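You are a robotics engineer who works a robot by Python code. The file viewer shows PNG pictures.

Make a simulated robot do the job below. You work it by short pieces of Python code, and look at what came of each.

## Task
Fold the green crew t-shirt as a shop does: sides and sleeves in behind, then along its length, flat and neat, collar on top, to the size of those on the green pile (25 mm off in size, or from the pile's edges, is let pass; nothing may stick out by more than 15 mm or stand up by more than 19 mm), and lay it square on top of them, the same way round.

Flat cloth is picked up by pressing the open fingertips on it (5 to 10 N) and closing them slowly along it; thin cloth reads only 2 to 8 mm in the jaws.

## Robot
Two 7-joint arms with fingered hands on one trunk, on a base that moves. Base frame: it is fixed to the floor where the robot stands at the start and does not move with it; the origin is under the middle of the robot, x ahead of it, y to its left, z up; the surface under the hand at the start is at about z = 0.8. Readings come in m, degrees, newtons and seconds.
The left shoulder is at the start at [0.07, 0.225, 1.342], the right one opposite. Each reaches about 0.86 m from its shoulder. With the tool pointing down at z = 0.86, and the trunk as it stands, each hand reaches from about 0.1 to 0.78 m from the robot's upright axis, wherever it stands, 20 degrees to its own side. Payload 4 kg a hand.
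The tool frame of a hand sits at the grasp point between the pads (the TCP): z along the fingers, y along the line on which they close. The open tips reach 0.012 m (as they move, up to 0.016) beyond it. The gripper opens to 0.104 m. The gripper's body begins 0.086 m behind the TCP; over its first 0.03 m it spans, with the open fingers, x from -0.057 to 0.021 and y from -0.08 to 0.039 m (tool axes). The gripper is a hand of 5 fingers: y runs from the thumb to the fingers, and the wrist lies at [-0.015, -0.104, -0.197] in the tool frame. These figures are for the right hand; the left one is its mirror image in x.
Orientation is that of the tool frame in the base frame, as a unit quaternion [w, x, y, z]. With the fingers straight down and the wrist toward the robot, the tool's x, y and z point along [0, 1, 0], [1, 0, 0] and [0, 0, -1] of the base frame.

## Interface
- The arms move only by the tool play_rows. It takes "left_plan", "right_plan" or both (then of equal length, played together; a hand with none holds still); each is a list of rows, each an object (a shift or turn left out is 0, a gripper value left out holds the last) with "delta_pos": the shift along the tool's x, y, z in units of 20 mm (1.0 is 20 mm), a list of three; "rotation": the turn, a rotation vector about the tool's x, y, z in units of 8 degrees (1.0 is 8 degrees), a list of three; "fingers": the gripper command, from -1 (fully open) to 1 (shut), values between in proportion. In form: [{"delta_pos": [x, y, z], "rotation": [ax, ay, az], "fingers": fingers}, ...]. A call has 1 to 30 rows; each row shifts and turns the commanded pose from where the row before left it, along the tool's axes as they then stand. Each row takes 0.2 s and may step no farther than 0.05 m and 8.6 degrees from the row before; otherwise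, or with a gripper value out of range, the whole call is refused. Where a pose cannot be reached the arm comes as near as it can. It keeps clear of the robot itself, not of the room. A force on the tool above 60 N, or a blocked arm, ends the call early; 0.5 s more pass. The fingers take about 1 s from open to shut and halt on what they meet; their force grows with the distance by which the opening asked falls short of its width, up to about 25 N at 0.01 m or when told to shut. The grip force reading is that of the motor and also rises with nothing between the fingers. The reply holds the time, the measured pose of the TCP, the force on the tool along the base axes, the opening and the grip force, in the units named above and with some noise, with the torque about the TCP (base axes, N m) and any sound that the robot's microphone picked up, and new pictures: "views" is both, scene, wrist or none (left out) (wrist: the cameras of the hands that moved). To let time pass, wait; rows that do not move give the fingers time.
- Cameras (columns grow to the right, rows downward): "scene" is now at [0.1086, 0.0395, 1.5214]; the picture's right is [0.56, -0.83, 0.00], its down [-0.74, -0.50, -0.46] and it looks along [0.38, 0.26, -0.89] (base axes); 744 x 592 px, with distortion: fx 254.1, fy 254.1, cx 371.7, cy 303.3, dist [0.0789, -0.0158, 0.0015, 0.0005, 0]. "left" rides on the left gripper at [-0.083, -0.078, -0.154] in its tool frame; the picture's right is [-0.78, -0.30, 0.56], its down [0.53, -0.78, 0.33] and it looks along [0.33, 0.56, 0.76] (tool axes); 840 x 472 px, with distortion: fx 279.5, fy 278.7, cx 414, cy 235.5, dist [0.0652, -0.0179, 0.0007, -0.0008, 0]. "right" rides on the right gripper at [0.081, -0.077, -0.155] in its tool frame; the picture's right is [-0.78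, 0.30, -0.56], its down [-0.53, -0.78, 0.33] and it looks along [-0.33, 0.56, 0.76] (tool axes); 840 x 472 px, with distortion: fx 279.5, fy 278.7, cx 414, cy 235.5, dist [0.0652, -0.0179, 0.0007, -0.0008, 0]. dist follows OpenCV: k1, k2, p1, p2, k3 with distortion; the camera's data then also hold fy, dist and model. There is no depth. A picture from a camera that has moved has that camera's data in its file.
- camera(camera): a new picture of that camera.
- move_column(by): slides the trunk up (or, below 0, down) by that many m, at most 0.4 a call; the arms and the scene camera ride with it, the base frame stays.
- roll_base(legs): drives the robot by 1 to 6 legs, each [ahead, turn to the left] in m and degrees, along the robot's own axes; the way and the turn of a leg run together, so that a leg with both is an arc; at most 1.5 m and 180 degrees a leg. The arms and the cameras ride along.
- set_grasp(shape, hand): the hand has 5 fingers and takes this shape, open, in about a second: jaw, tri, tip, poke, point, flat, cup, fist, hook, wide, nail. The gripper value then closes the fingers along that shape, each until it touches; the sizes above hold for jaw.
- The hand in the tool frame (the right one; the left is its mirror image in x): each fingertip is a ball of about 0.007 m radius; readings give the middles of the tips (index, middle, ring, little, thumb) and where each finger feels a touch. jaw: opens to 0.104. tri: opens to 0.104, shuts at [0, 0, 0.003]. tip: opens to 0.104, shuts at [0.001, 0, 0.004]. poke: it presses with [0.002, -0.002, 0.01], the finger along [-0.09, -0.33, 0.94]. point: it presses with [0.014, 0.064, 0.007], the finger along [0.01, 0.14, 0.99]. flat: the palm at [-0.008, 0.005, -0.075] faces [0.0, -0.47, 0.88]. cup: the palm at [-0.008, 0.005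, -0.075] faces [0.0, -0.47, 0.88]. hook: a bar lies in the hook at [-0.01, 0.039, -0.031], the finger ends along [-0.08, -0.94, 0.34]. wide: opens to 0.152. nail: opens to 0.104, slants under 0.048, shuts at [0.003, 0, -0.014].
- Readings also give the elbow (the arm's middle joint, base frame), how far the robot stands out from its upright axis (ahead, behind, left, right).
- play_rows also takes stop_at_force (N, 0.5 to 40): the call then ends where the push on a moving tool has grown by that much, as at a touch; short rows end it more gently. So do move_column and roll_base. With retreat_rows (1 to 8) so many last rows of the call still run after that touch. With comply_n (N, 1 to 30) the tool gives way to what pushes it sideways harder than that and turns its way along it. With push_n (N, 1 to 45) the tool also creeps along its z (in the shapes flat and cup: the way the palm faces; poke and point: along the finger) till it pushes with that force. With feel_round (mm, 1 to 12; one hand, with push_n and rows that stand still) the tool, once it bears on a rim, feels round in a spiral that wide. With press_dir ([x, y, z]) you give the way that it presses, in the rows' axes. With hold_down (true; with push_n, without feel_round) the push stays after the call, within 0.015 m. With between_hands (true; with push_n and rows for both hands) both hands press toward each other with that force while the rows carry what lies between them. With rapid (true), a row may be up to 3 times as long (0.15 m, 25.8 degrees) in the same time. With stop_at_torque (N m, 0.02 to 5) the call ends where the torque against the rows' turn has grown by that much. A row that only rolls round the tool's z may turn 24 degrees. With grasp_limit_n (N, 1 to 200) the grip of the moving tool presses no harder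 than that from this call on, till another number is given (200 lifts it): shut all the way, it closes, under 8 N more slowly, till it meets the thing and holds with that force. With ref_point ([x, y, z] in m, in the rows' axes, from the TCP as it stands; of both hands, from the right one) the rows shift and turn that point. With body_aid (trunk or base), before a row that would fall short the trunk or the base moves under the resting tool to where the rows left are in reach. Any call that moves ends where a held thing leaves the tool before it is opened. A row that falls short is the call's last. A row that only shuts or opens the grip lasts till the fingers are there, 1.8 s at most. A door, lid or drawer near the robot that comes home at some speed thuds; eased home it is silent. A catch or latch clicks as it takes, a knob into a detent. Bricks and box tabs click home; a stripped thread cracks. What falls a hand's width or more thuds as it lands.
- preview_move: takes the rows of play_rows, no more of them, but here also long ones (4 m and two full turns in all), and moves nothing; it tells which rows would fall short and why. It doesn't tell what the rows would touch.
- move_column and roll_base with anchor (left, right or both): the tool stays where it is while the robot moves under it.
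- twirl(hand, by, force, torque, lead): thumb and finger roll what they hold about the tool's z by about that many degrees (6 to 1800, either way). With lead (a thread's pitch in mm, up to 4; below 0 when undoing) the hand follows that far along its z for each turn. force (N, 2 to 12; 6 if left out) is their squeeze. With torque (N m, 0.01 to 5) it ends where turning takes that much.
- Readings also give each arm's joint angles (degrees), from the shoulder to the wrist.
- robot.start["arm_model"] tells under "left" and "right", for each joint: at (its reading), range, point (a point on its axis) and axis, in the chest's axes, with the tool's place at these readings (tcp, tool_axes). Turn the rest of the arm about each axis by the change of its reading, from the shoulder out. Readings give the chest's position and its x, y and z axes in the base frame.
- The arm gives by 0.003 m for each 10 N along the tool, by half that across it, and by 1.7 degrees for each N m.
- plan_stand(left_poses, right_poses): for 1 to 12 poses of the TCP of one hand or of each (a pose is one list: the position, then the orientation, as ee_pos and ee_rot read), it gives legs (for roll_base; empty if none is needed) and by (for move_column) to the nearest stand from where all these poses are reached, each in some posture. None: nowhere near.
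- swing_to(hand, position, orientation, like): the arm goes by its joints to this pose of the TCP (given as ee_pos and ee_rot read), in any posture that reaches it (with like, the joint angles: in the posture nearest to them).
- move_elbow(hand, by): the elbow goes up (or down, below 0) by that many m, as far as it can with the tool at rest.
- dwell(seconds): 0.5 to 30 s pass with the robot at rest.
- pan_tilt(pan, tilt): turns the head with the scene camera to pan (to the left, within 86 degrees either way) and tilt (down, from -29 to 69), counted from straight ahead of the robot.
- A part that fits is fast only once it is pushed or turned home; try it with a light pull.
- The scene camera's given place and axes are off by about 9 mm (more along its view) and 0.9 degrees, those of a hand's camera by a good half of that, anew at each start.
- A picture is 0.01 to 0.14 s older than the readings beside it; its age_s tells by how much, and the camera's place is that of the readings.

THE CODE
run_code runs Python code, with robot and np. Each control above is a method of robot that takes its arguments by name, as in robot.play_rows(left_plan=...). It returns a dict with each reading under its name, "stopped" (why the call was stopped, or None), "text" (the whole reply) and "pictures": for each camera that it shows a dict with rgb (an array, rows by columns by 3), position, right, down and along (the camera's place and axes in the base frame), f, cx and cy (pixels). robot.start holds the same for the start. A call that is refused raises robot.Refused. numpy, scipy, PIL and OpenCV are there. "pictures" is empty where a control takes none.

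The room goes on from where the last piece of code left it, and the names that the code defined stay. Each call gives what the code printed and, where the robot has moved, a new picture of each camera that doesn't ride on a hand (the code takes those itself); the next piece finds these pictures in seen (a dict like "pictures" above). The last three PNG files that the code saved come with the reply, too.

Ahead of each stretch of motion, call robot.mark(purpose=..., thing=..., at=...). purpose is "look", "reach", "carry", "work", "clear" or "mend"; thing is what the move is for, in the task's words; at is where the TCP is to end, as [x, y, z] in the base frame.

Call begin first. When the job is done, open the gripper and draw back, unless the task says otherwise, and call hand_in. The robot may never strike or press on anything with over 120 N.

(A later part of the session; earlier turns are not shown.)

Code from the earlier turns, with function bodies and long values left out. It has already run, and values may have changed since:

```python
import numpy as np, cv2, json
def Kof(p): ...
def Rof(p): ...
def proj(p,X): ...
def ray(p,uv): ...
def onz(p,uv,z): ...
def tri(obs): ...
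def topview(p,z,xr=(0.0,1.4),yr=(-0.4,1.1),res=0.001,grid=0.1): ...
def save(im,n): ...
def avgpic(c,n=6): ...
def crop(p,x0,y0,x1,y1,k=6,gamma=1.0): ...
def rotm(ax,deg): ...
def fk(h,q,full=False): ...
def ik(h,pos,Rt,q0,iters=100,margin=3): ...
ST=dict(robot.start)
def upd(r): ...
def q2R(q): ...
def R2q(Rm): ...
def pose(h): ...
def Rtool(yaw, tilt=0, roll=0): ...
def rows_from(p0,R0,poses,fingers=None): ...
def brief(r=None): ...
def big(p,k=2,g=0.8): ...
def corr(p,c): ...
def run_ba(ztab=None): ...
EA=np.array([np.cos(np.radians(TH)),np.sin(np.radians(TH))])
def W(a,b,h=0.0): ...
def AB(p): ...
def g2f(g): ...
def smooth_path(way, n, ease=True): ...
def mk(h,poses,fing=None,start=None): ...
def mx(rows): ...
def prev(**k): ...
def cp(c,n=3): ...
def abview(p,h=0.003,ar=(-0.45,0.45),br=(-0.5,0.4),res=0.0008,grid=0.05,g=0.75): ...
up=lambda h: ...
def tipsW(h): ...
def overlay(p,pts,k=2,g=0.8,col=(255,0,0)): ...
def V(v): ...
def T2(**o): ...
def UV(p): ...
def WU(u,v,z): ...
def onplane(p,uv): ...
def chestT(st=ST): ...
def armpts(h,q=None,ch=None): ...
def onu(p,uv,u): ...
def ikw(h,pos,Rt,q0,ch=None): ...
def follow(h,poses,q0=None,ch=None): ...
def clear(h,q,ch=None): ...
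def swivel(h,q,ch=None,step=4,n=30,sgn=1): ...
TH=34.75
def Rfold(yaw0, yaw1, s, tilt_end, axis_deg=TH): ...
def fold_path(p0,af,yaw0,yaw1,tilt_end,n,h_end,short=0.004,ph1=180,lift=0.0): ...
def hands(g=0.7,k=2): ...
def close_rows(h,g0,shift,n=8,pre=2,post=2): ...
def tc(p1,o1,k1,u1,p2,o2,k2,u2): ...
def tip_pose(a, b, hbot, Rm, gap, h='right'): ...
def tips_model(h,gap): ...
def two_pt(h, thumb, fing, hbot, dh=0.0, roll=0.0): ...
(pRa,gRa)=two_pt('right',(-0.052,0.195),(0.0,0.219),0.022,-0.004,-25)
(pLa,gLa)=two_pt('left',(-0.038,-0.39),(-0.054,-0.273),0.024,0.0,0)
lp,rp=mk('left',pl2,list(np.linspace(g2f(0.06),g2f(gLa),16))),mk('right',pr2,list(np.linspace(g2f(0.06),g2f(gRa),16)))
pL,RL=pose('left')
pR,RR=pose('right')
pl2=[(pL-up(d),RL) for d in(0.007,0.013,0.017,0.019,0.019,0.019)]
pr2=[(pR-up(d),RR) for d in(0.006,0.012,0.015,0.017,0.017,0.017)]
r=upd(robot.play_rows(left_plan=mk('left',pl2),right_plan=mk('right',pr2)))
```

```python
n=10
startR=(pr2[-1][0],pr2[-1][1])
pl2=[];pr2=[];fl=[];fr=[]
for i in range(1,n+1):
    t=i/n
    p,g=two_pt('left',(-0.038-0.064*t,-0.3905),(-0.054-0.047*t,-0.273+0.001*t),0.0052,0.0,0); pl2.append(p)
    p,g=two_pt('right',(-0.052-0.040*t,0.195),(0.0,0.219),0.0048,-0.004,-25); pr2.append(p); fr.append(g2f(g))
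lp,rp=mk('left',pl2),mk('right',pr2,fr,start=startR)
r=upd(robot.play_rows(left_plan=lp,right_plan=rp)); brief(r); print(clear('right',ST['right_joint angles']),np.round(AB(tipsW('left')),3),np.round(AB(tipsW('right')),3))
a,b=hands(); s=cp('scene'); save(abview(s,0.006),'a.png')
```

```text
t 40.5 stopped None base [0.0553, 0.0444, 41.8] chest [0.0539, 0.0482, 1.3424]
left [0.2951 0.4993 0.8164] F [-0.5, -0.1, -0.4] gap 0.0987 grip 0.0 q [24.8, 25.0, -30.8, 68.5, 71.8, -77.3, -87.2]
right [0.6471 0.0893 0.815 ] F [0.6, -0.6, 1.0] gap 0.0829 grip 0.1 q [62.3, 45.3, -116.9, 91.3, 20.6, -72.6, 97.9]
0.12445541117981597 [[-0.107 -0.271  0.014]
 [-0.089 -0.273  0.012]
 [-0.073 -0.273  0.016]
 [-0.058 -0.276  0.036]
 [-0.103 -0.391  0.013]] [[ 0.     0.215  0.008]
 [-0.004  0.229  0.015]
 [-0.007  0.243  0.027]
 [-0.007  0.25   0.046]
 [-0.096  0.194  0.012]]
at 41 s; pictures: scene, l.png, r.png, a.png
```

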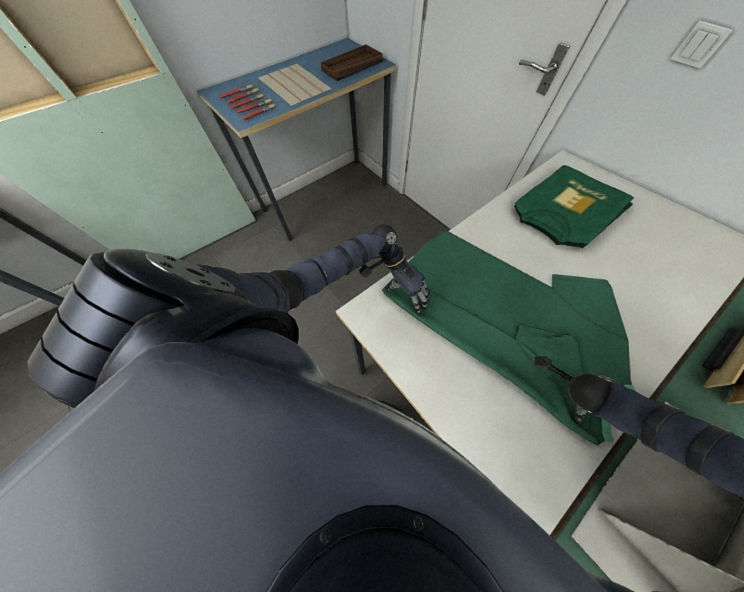

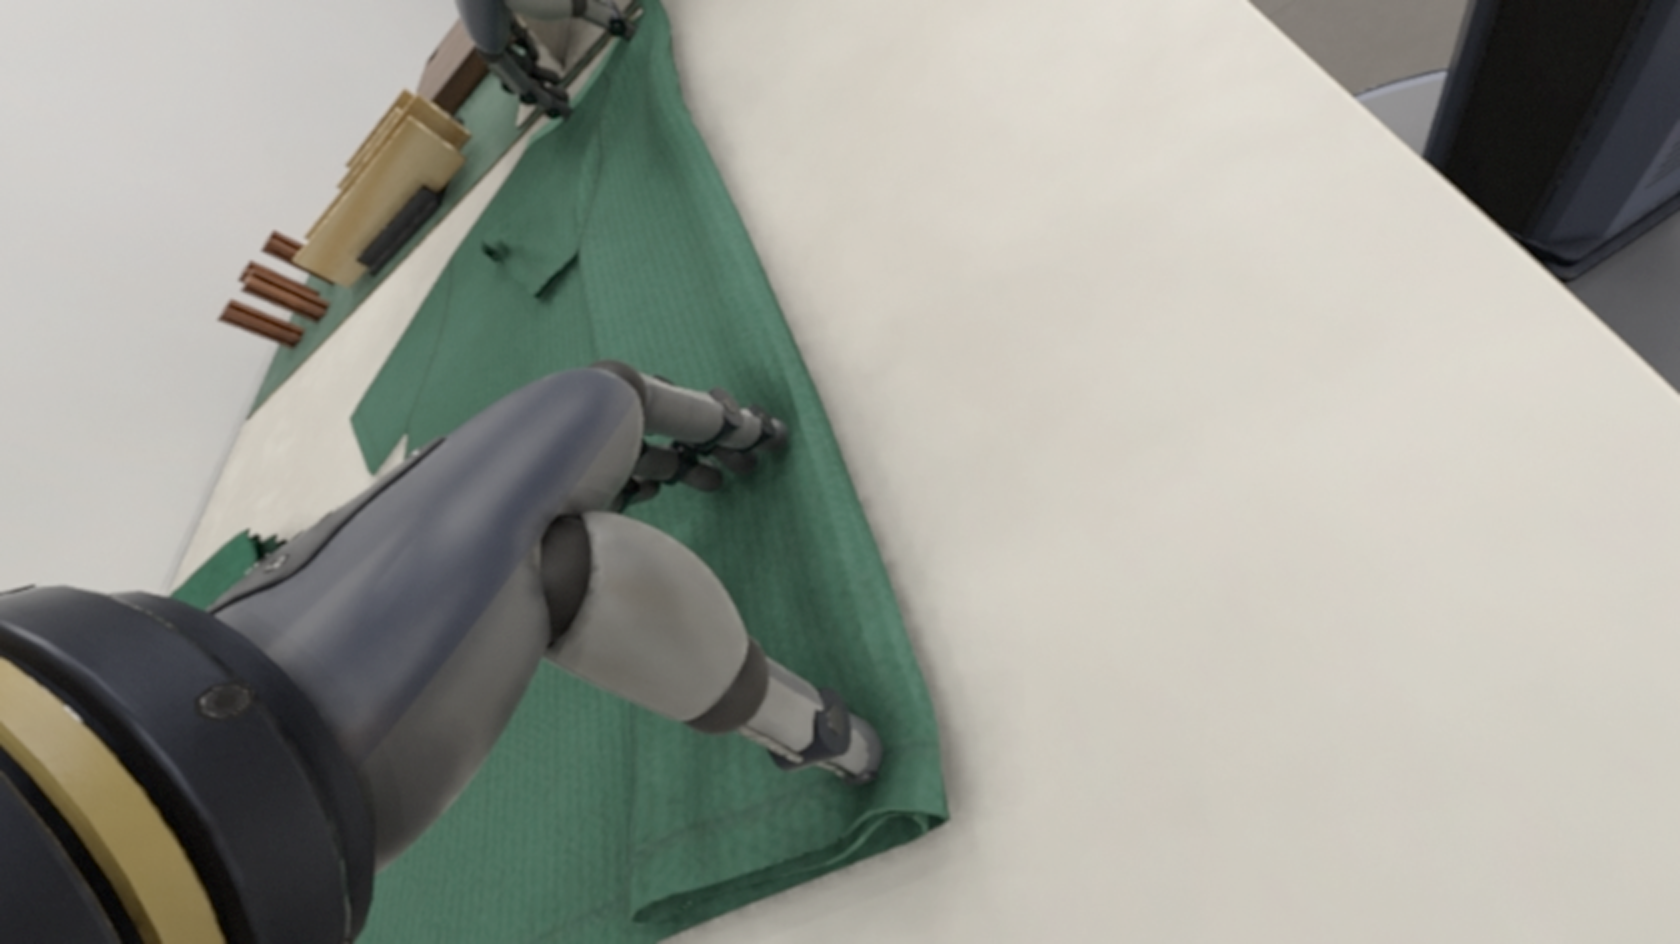

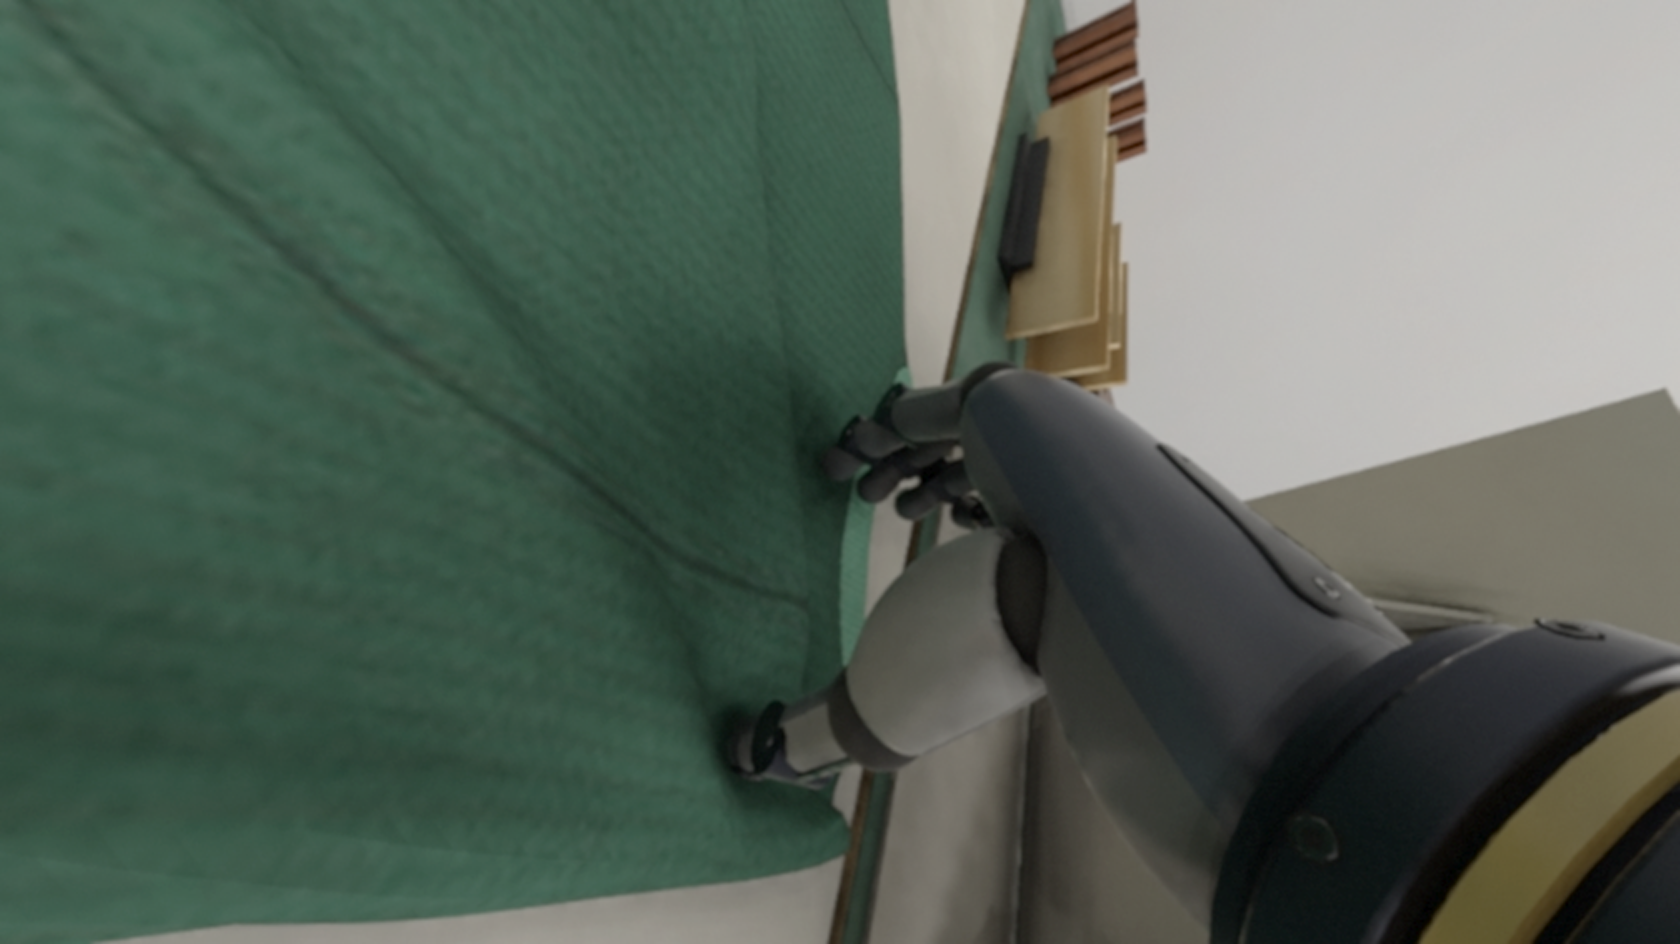

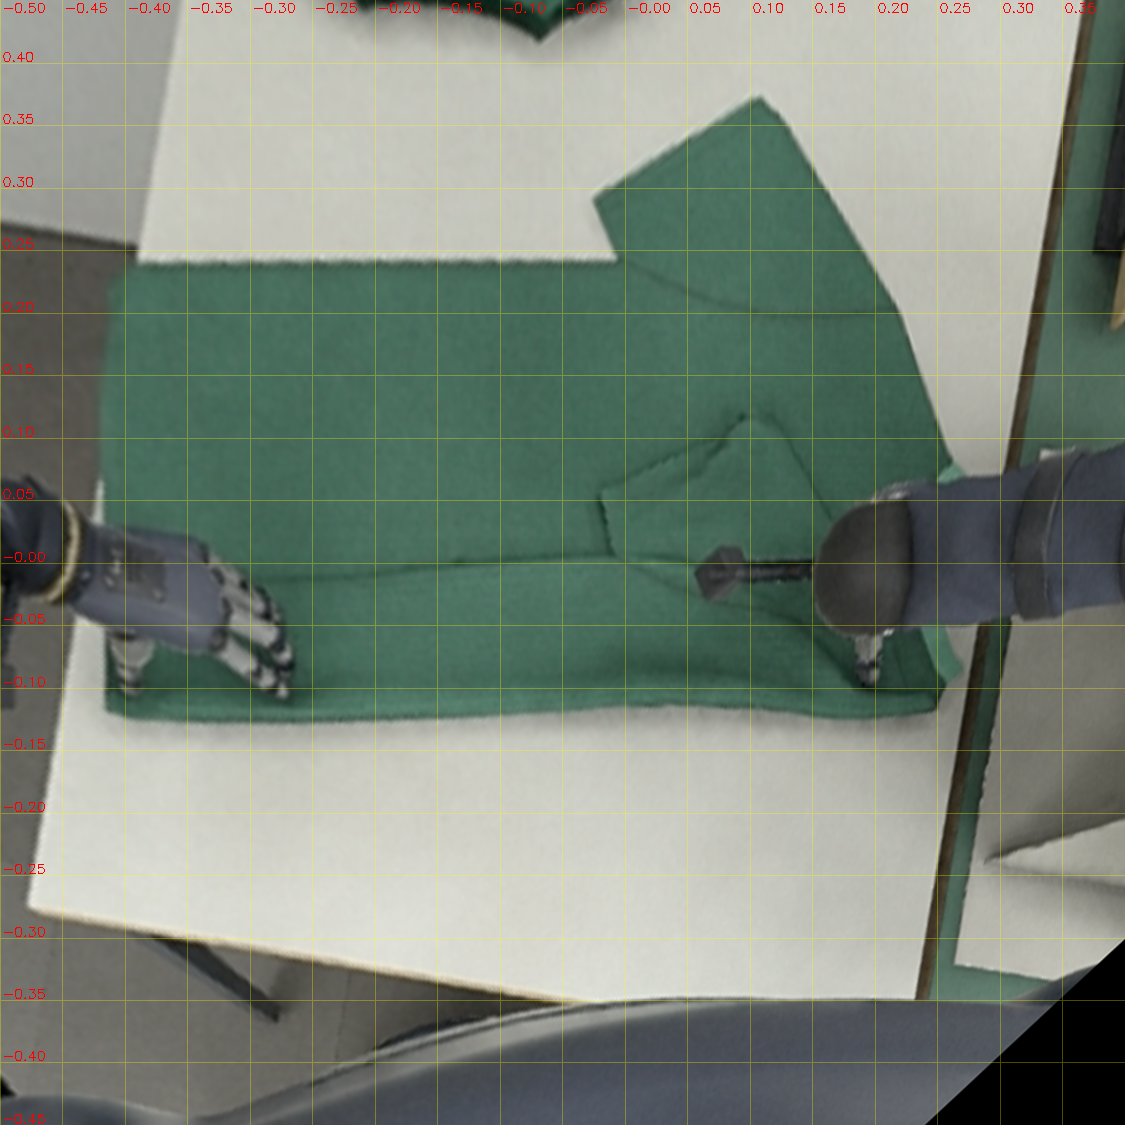

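```python
(pRa,gRa)=two_pt('right',(-0.05,-0.055),(0.028,-0.055),0.05,-0.004,0)
(pLa,gLa)=two_pt('left',(-0.055,-0.36),(0.012,-0.36),0.05,-0.004,0)
pL,RL=pose('left');pR,RR=pose('right')
pr2=smooth_path([(pR,RR),(pR+up(0.03),RR),(W(-0.03,0.10,0.085),Rtool(TH-5,0,-12)),pRa],17)
pl2=smooth_path([(pL,RL),(pL+up(0.03),RL),(W(-0.06,-0.345,0.08),Rtool(TH-45)),pLa],17)
fl=[None]*4+list(np.linspace(g2f(0.1),g2f(gLa),13)); fr=[None]*4+list(np.linspace(g2f(0.083),g2f(gRa),13))
lp,rp=mk('left',pl2,fl),mk('right',pr2,fr)
prev(left_plan=lp,right_plan=rp)
robot.mark(purpose='mend',thing='green crew t-shirt: straighten the near fold',at=[float(x) for x in pRa[0]])
r=upd(robot.play_rows(left_plan=lp,right_plan=rp)); brief(r); print(clear('right',ST['right_joint angles']))
a,b=hands(); s=cp('scene',6); save(abview(s,0.006),'a.png')
```

```text
{'left_plan': (np.float64(0.021), np.float64(7.0)), 'right_plan': (np.float64(0.027), np.float64(3.1))} every row is in reach
left fingertips at the last pose, as now bent (base frame): [[0.397, 0.596, 0.854], [0.387, 0.61, 0.853], [0.378, 0.624, 0.856], [0.368, 0.636, 0.876], [0.296, 0.534, 0.858]]
right fingertips at the last pose, as now bent (base frame): [[0.562, 0.355, 0.853], [0.572, 0.341, 0.853], [0.583, 0.328, 0.857], [0.592, 0.316, 0.872], [0.485, 0.295, 0.857]]
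t 41.6 stopped stopped in row 3 (right hand): the held thing left the tool; the commanded pose is now the measured one base [0.0553, 0.0444, 41.8] chest [0.0549, 0.0487, 1.3424]
left [0.2961 0.4993 0.8359] F [-1.1, -0.4, -1.9] gap 0.0989 grip 0.0 q [24.7, 26.3, -30.3, 72.7, 72.0, -78.9, -83.9]
right [0.6484 0.0896 0.8274] F [-1.0, -1.3, 1.3] gap 0.0825 grip 0.0 q [63.2, 46.8, -115.9, 93.6, 20.9, -73.9, 96.6]
0.1268086274251228
at 42 s; pictures: scene, l.png, r.png, a.png
```

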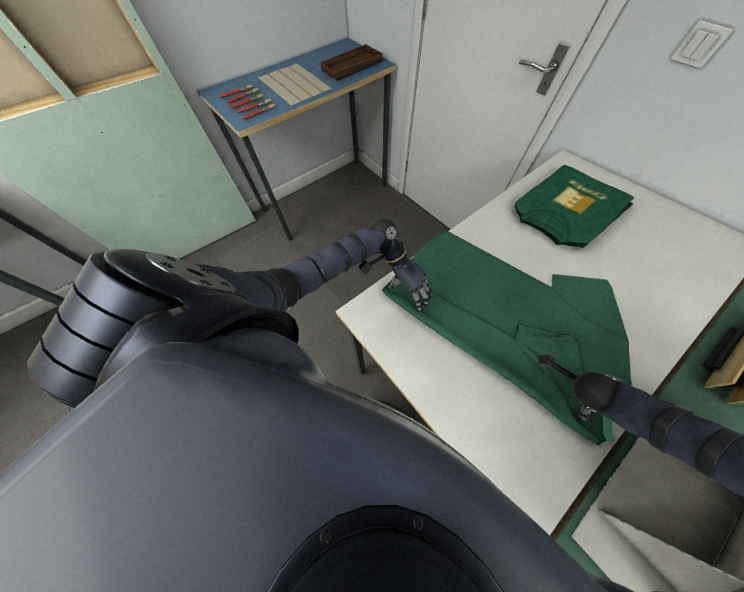

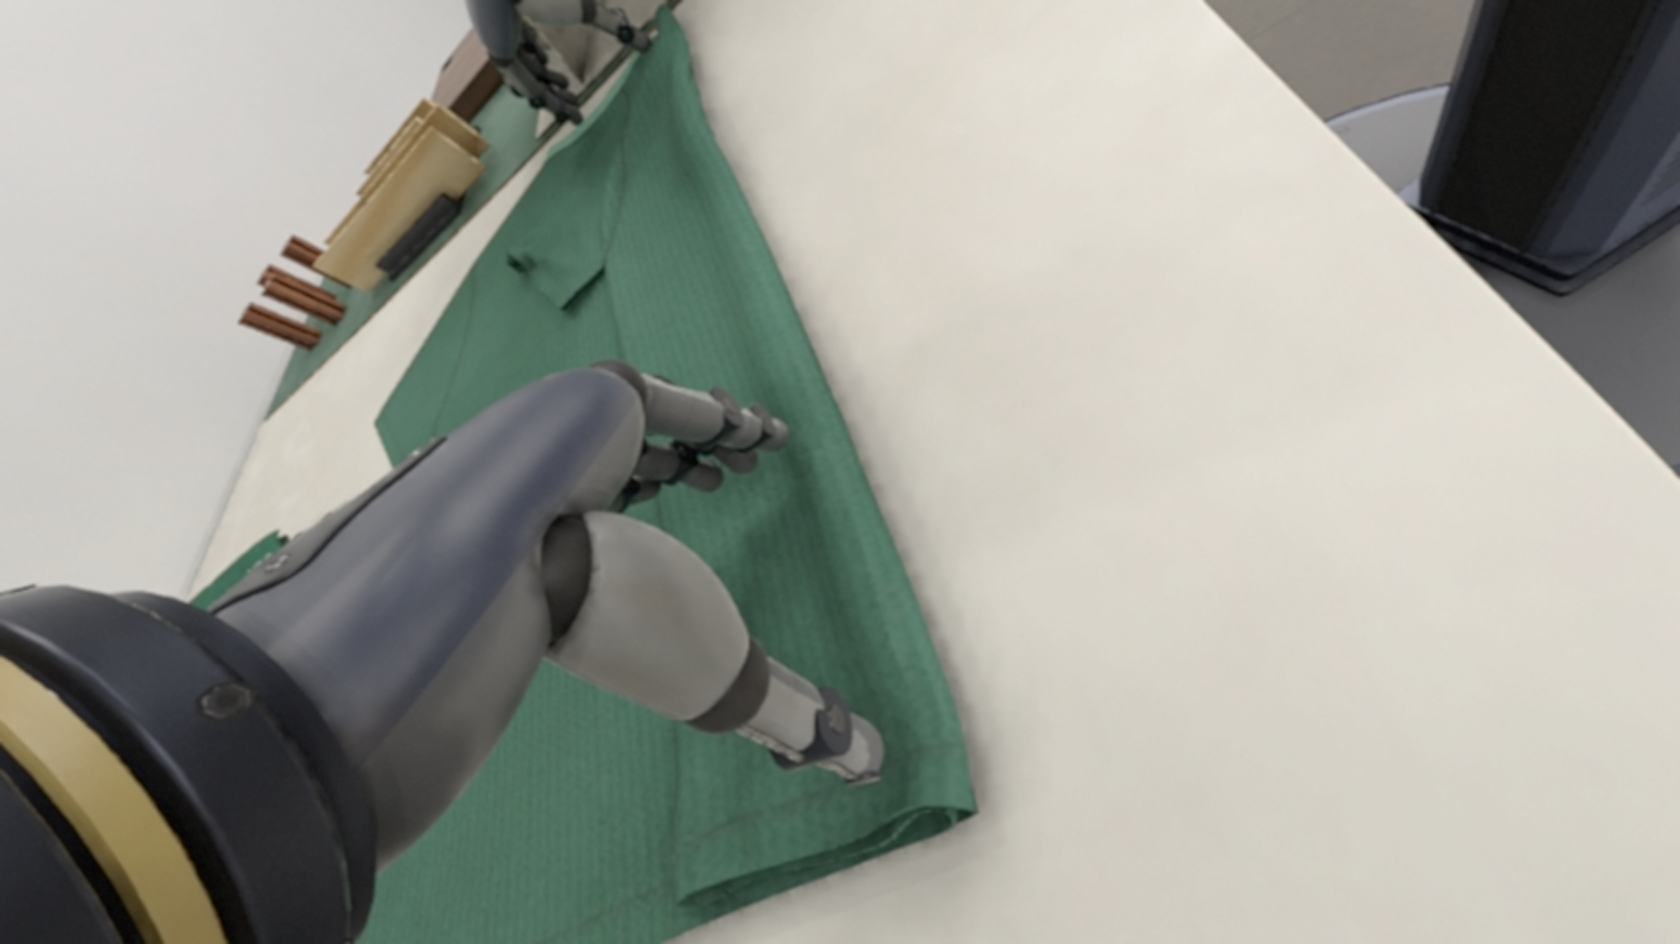

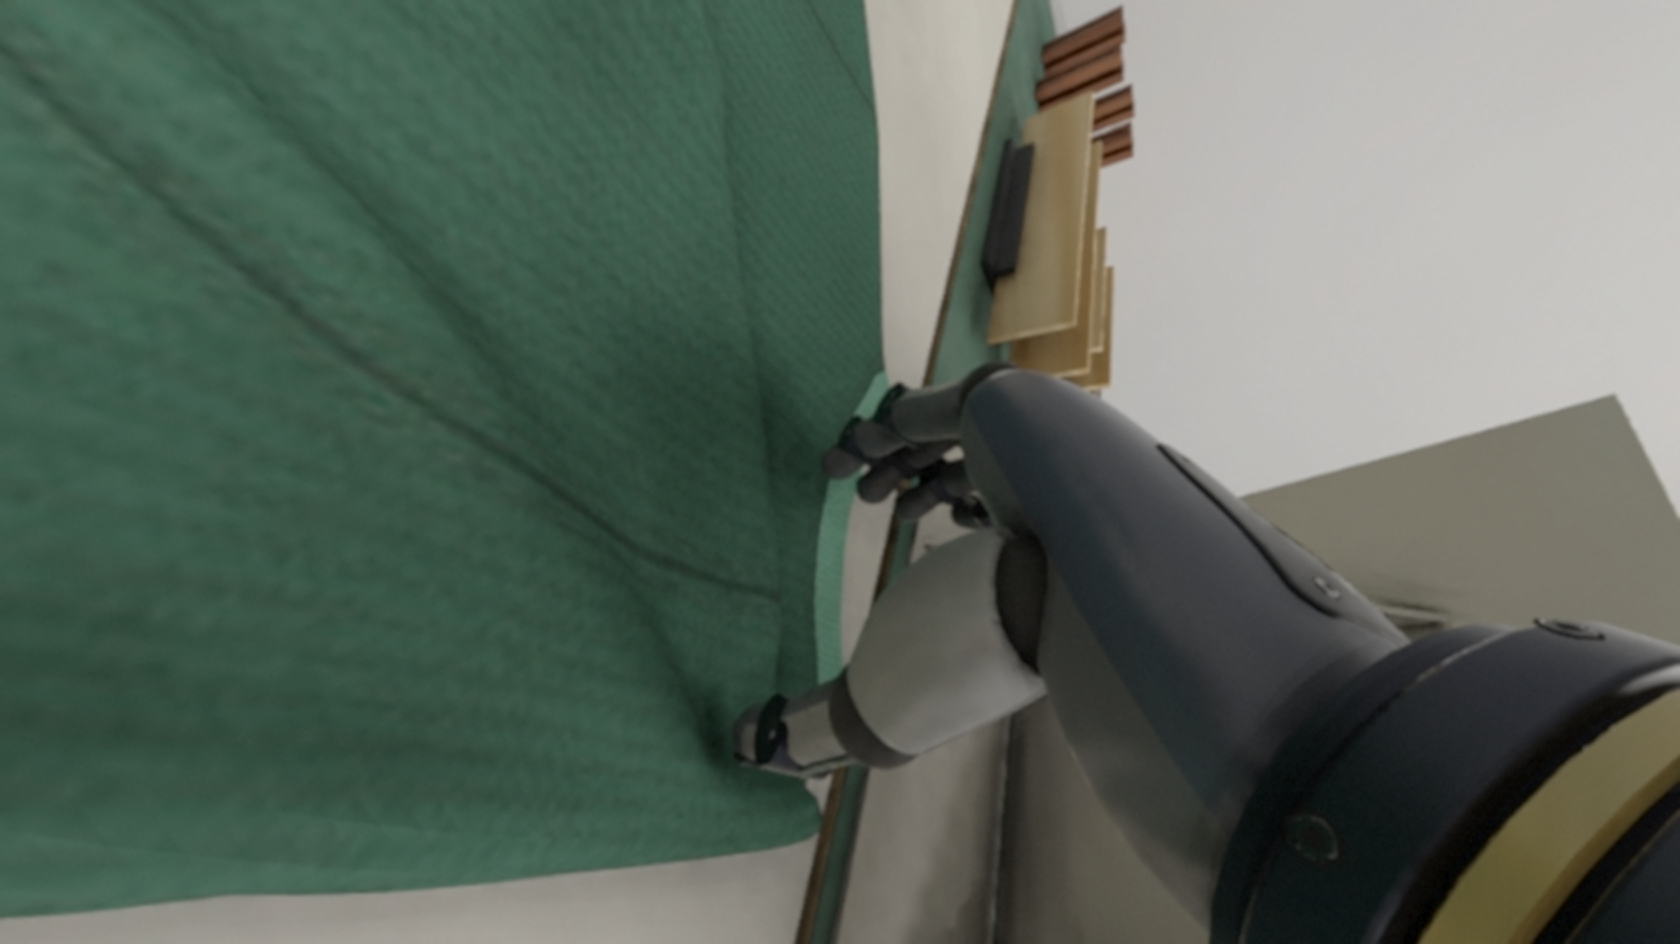

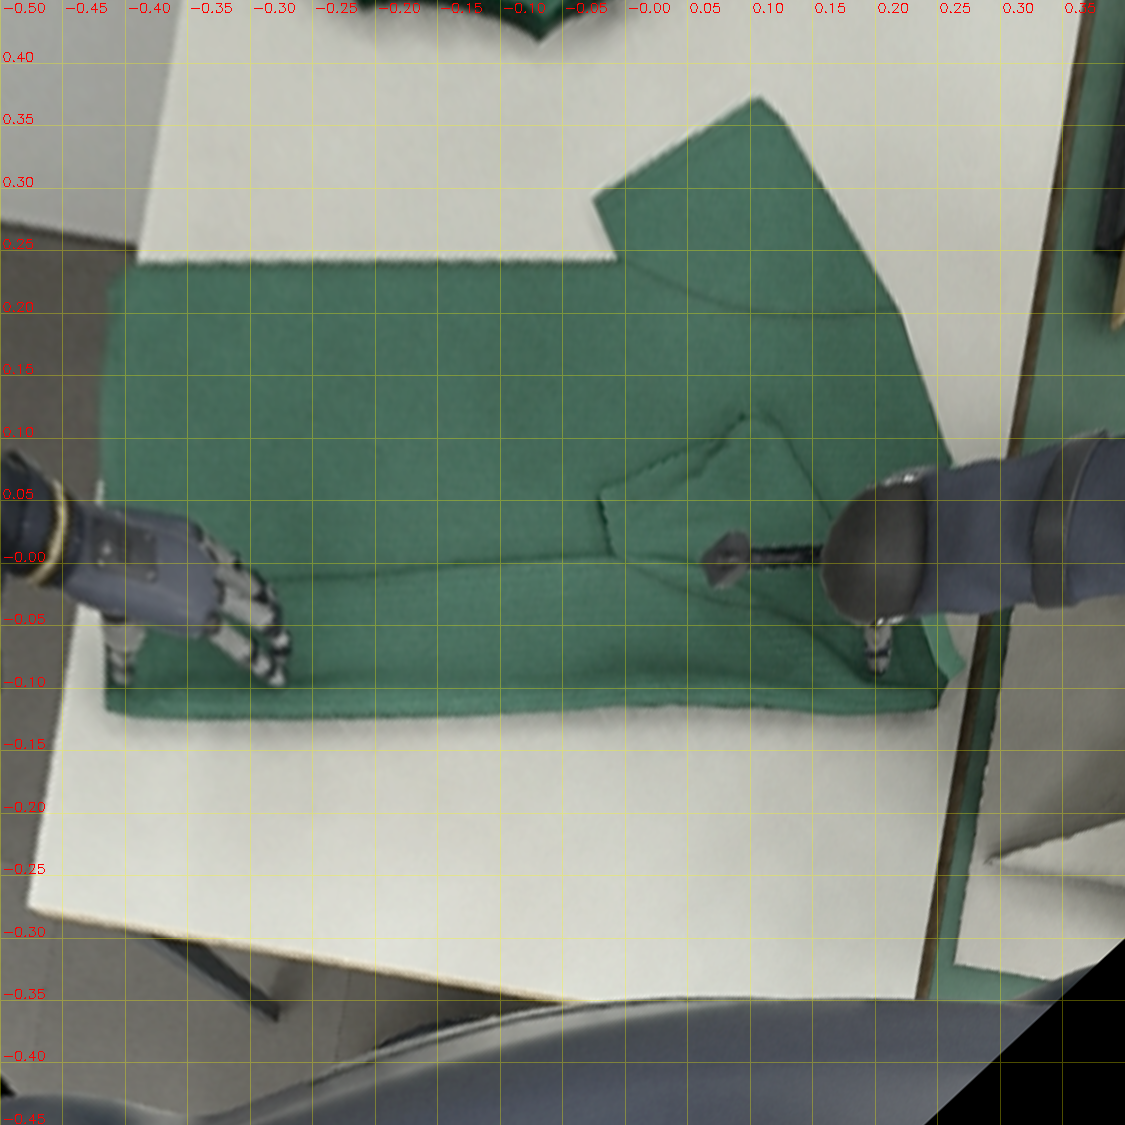

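```python
(pRa,gRa)=two_pt('right',(-0.045,-0.055),(0.028,-0.055),0.0055,-0.006,0)
(pLa,gLa)=two_pt('left',(-0.058,-0.35),(0.012,-0.35),0.0055,-0.006,0)
pL,RL=pose('left');pR,RR=pose('right')
pr2=smooth_path([(pR,RR),(pR+up(0.02),RR),(W(-0.03,0.08,0.07),Rtool(TH-5,0,-12)),(pRa[0]+up(0.025),pRa[1])],15)+[(pRa[0]+up(d),pRa[1]) for d in(0.016,0.008,0.003,0,0,0)]
pl2=smooth_path([(pL,RL),(pL+up(0.015),RL),(W(-0.06,-0.345,0.06),Rtool(TH-45)),(pLa[0]+up(0.025),pLa[1])],15,False)+[(pLa[0]+up(d),pLa[1]) for d in(0.016,0.008,0.003,0,0,0)]
fl=[None]*2+list(np.linspace(g2f(0.1),g2f(gLa),13))+[None]*6; fr=[None]*2+list(np.linspace(g2f(0.083),g2f(gRa),13))+[None]*6
lp,rp=mk('left',pl2,fl),mk('right',pr2,fr)
print(mx(lp),mx(rp))
r=upd(robot.play_rows(left_plan=lp,right_plan=rp)); brief(r); print(clear('right',ST['right_joint angles']),np.round(AB(tipsW('left')),4),np.round(AB(tipsW('right')),4))
print([ (k,v) for k,v in r.items() if 'mean' in k or 'touch' in k])
a,b=hands()
```

```text
(np.float64(0.017), np.float64(6.1)) (np.float64(0.03), np.float64(3.0))
t 45.8 stopped None base [0.0553, 0.0444, 41.8] chest [0.0536, 0.0478, 1.3429]
left [0.3491 0.5591 0.8155] F [-1.0, 0.2, 3.2] gap 0.055 grip 0.0 q [14.6, 12.7, -19.0, 80.2, 10.7, -56.8, 10.7]
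right [0.5289 0.325  0.8153] F [-0.3, -0.4, 4.0] gap 0.0581 grip 0.0 q [59.8, 25.6, -106.8, 82.5, 22.5, -57.1, 97.8]
0.1757344452300772 [[ 0.0126 -0.344   0.0093]
 [ 0.012  -0.3614  0.0093]
 [ 0.0116 -0.378   0.0118]
 [ 0.015  -0.3933  0.0244]
 [-0.058  -0.35    0.0135]] [[ 0.0267 -0.061   0.0097]
 [ 0.0274 -0.0445  0.0089]
 [ 0.029  -0.0287  0.013 ]
 [ 0.0293 -0.0129  0.0254]
 [-0.0458 -0.0558  0.0138]]
[('left_mean force', [-0.7, -0.09, 3.24]), ('right_mean force', [-0.24, -0.21, 3.46])]
at 46 s; pictures: scene, l.png, r.png
```

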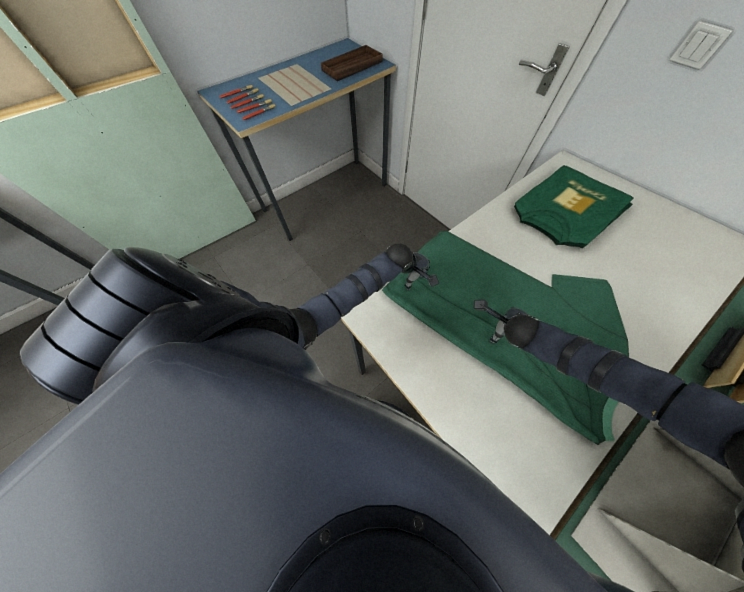

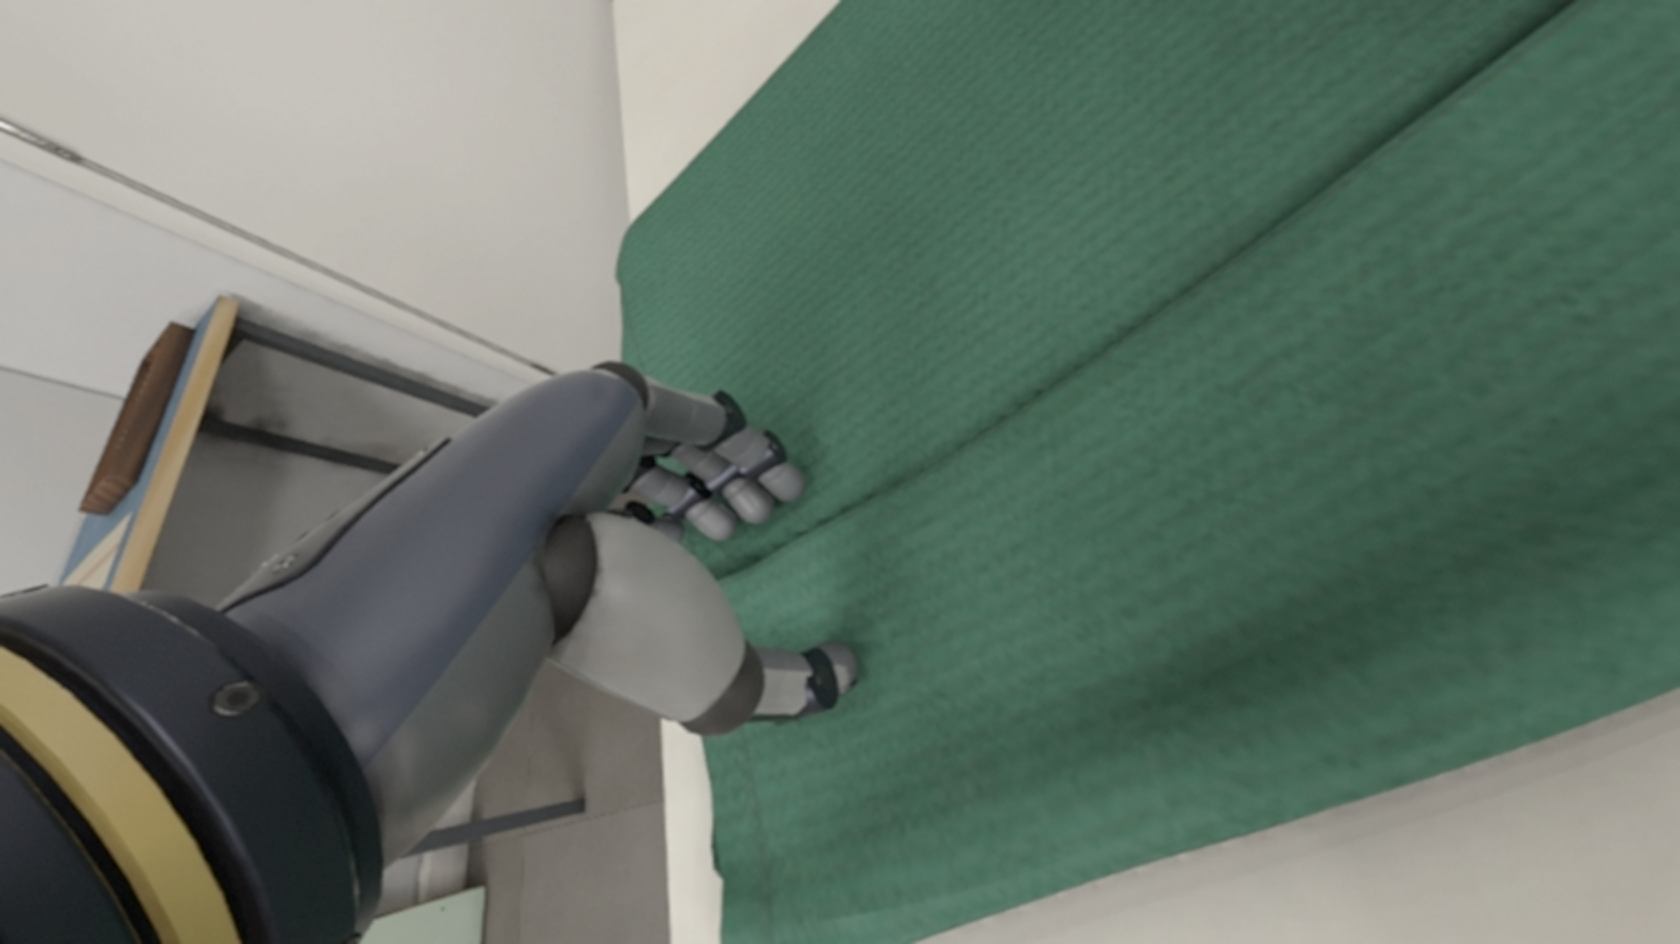

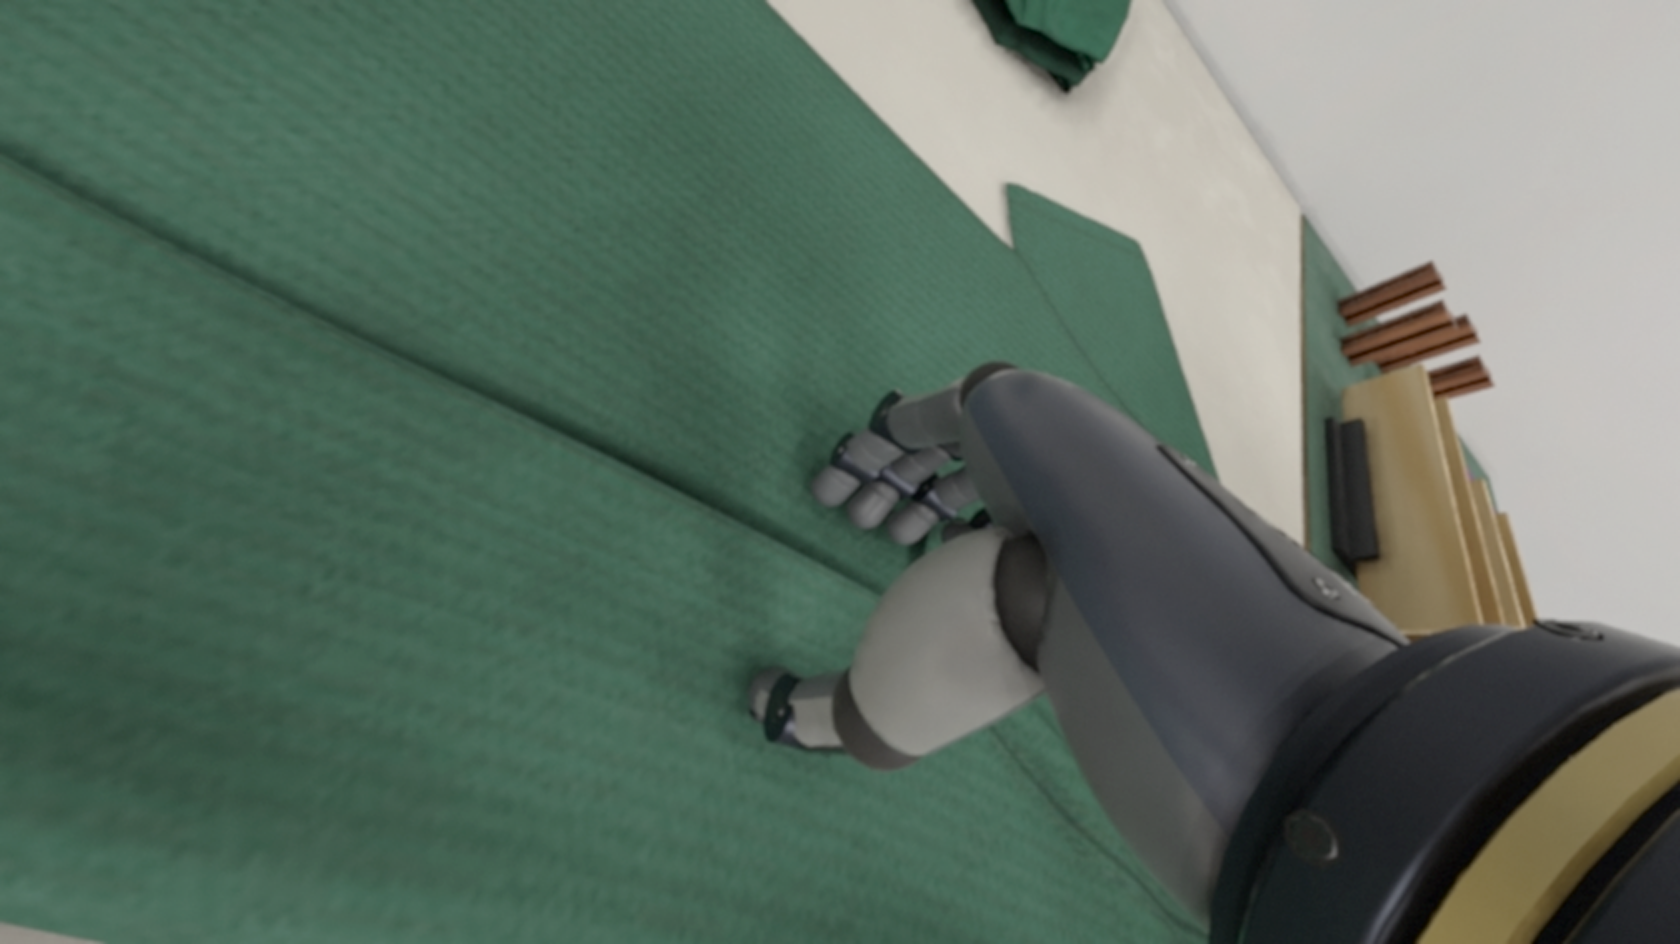

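```python
n=7
pl2=[];pr2=[];fl=[];fr=[]
for i in range(1,n+1):
    t=i/n
    p,g=two_pt('left',(-0.058-0.020*t,-0.35),(0.012,-0.35),0.005,-0.006,0); pl2.append(p); fl.append(g2f(g))
    p,g=two_pt('right',(-0.045-0.028*t,-0.055),(0.028,-0.055),0.005,-0.006,0); pr2.append(p); fr.append(g2f(g))
lp,rp=mk('left',pl2,fl,start=pLa),mk('right',pr2,fr,start=pRa)
r=upd(robot.play_rows(left_plan=lp,right_plan=rp)); brief(r)
s=cp('scene',6); save(abview(s,0.006),'a.png'); a,b=hands()
```

```text
t 47.7 stopped None base [0.0553, 0.0444, 41.8] chest [0.0531, 0.0475, 1.3415]
left [0.3407 0.5531 0.8158] F [-0.2, -0.7, 4.7] gap 0.0772 grip 0.0 q [12.5, 13.3, -18.8, 83.1, 10.2, -56.8, 11.3]
right [0.5172 0.3172 0.8148] F [0.6, 0.7, 4.0] gap 0.088 grip 0.1 q [59.7, 26.3, -108.2, 85.8, 19.7, -59.2, 101.1]
at 48 s; pictures: scene, a.png, l.png, r.png
```

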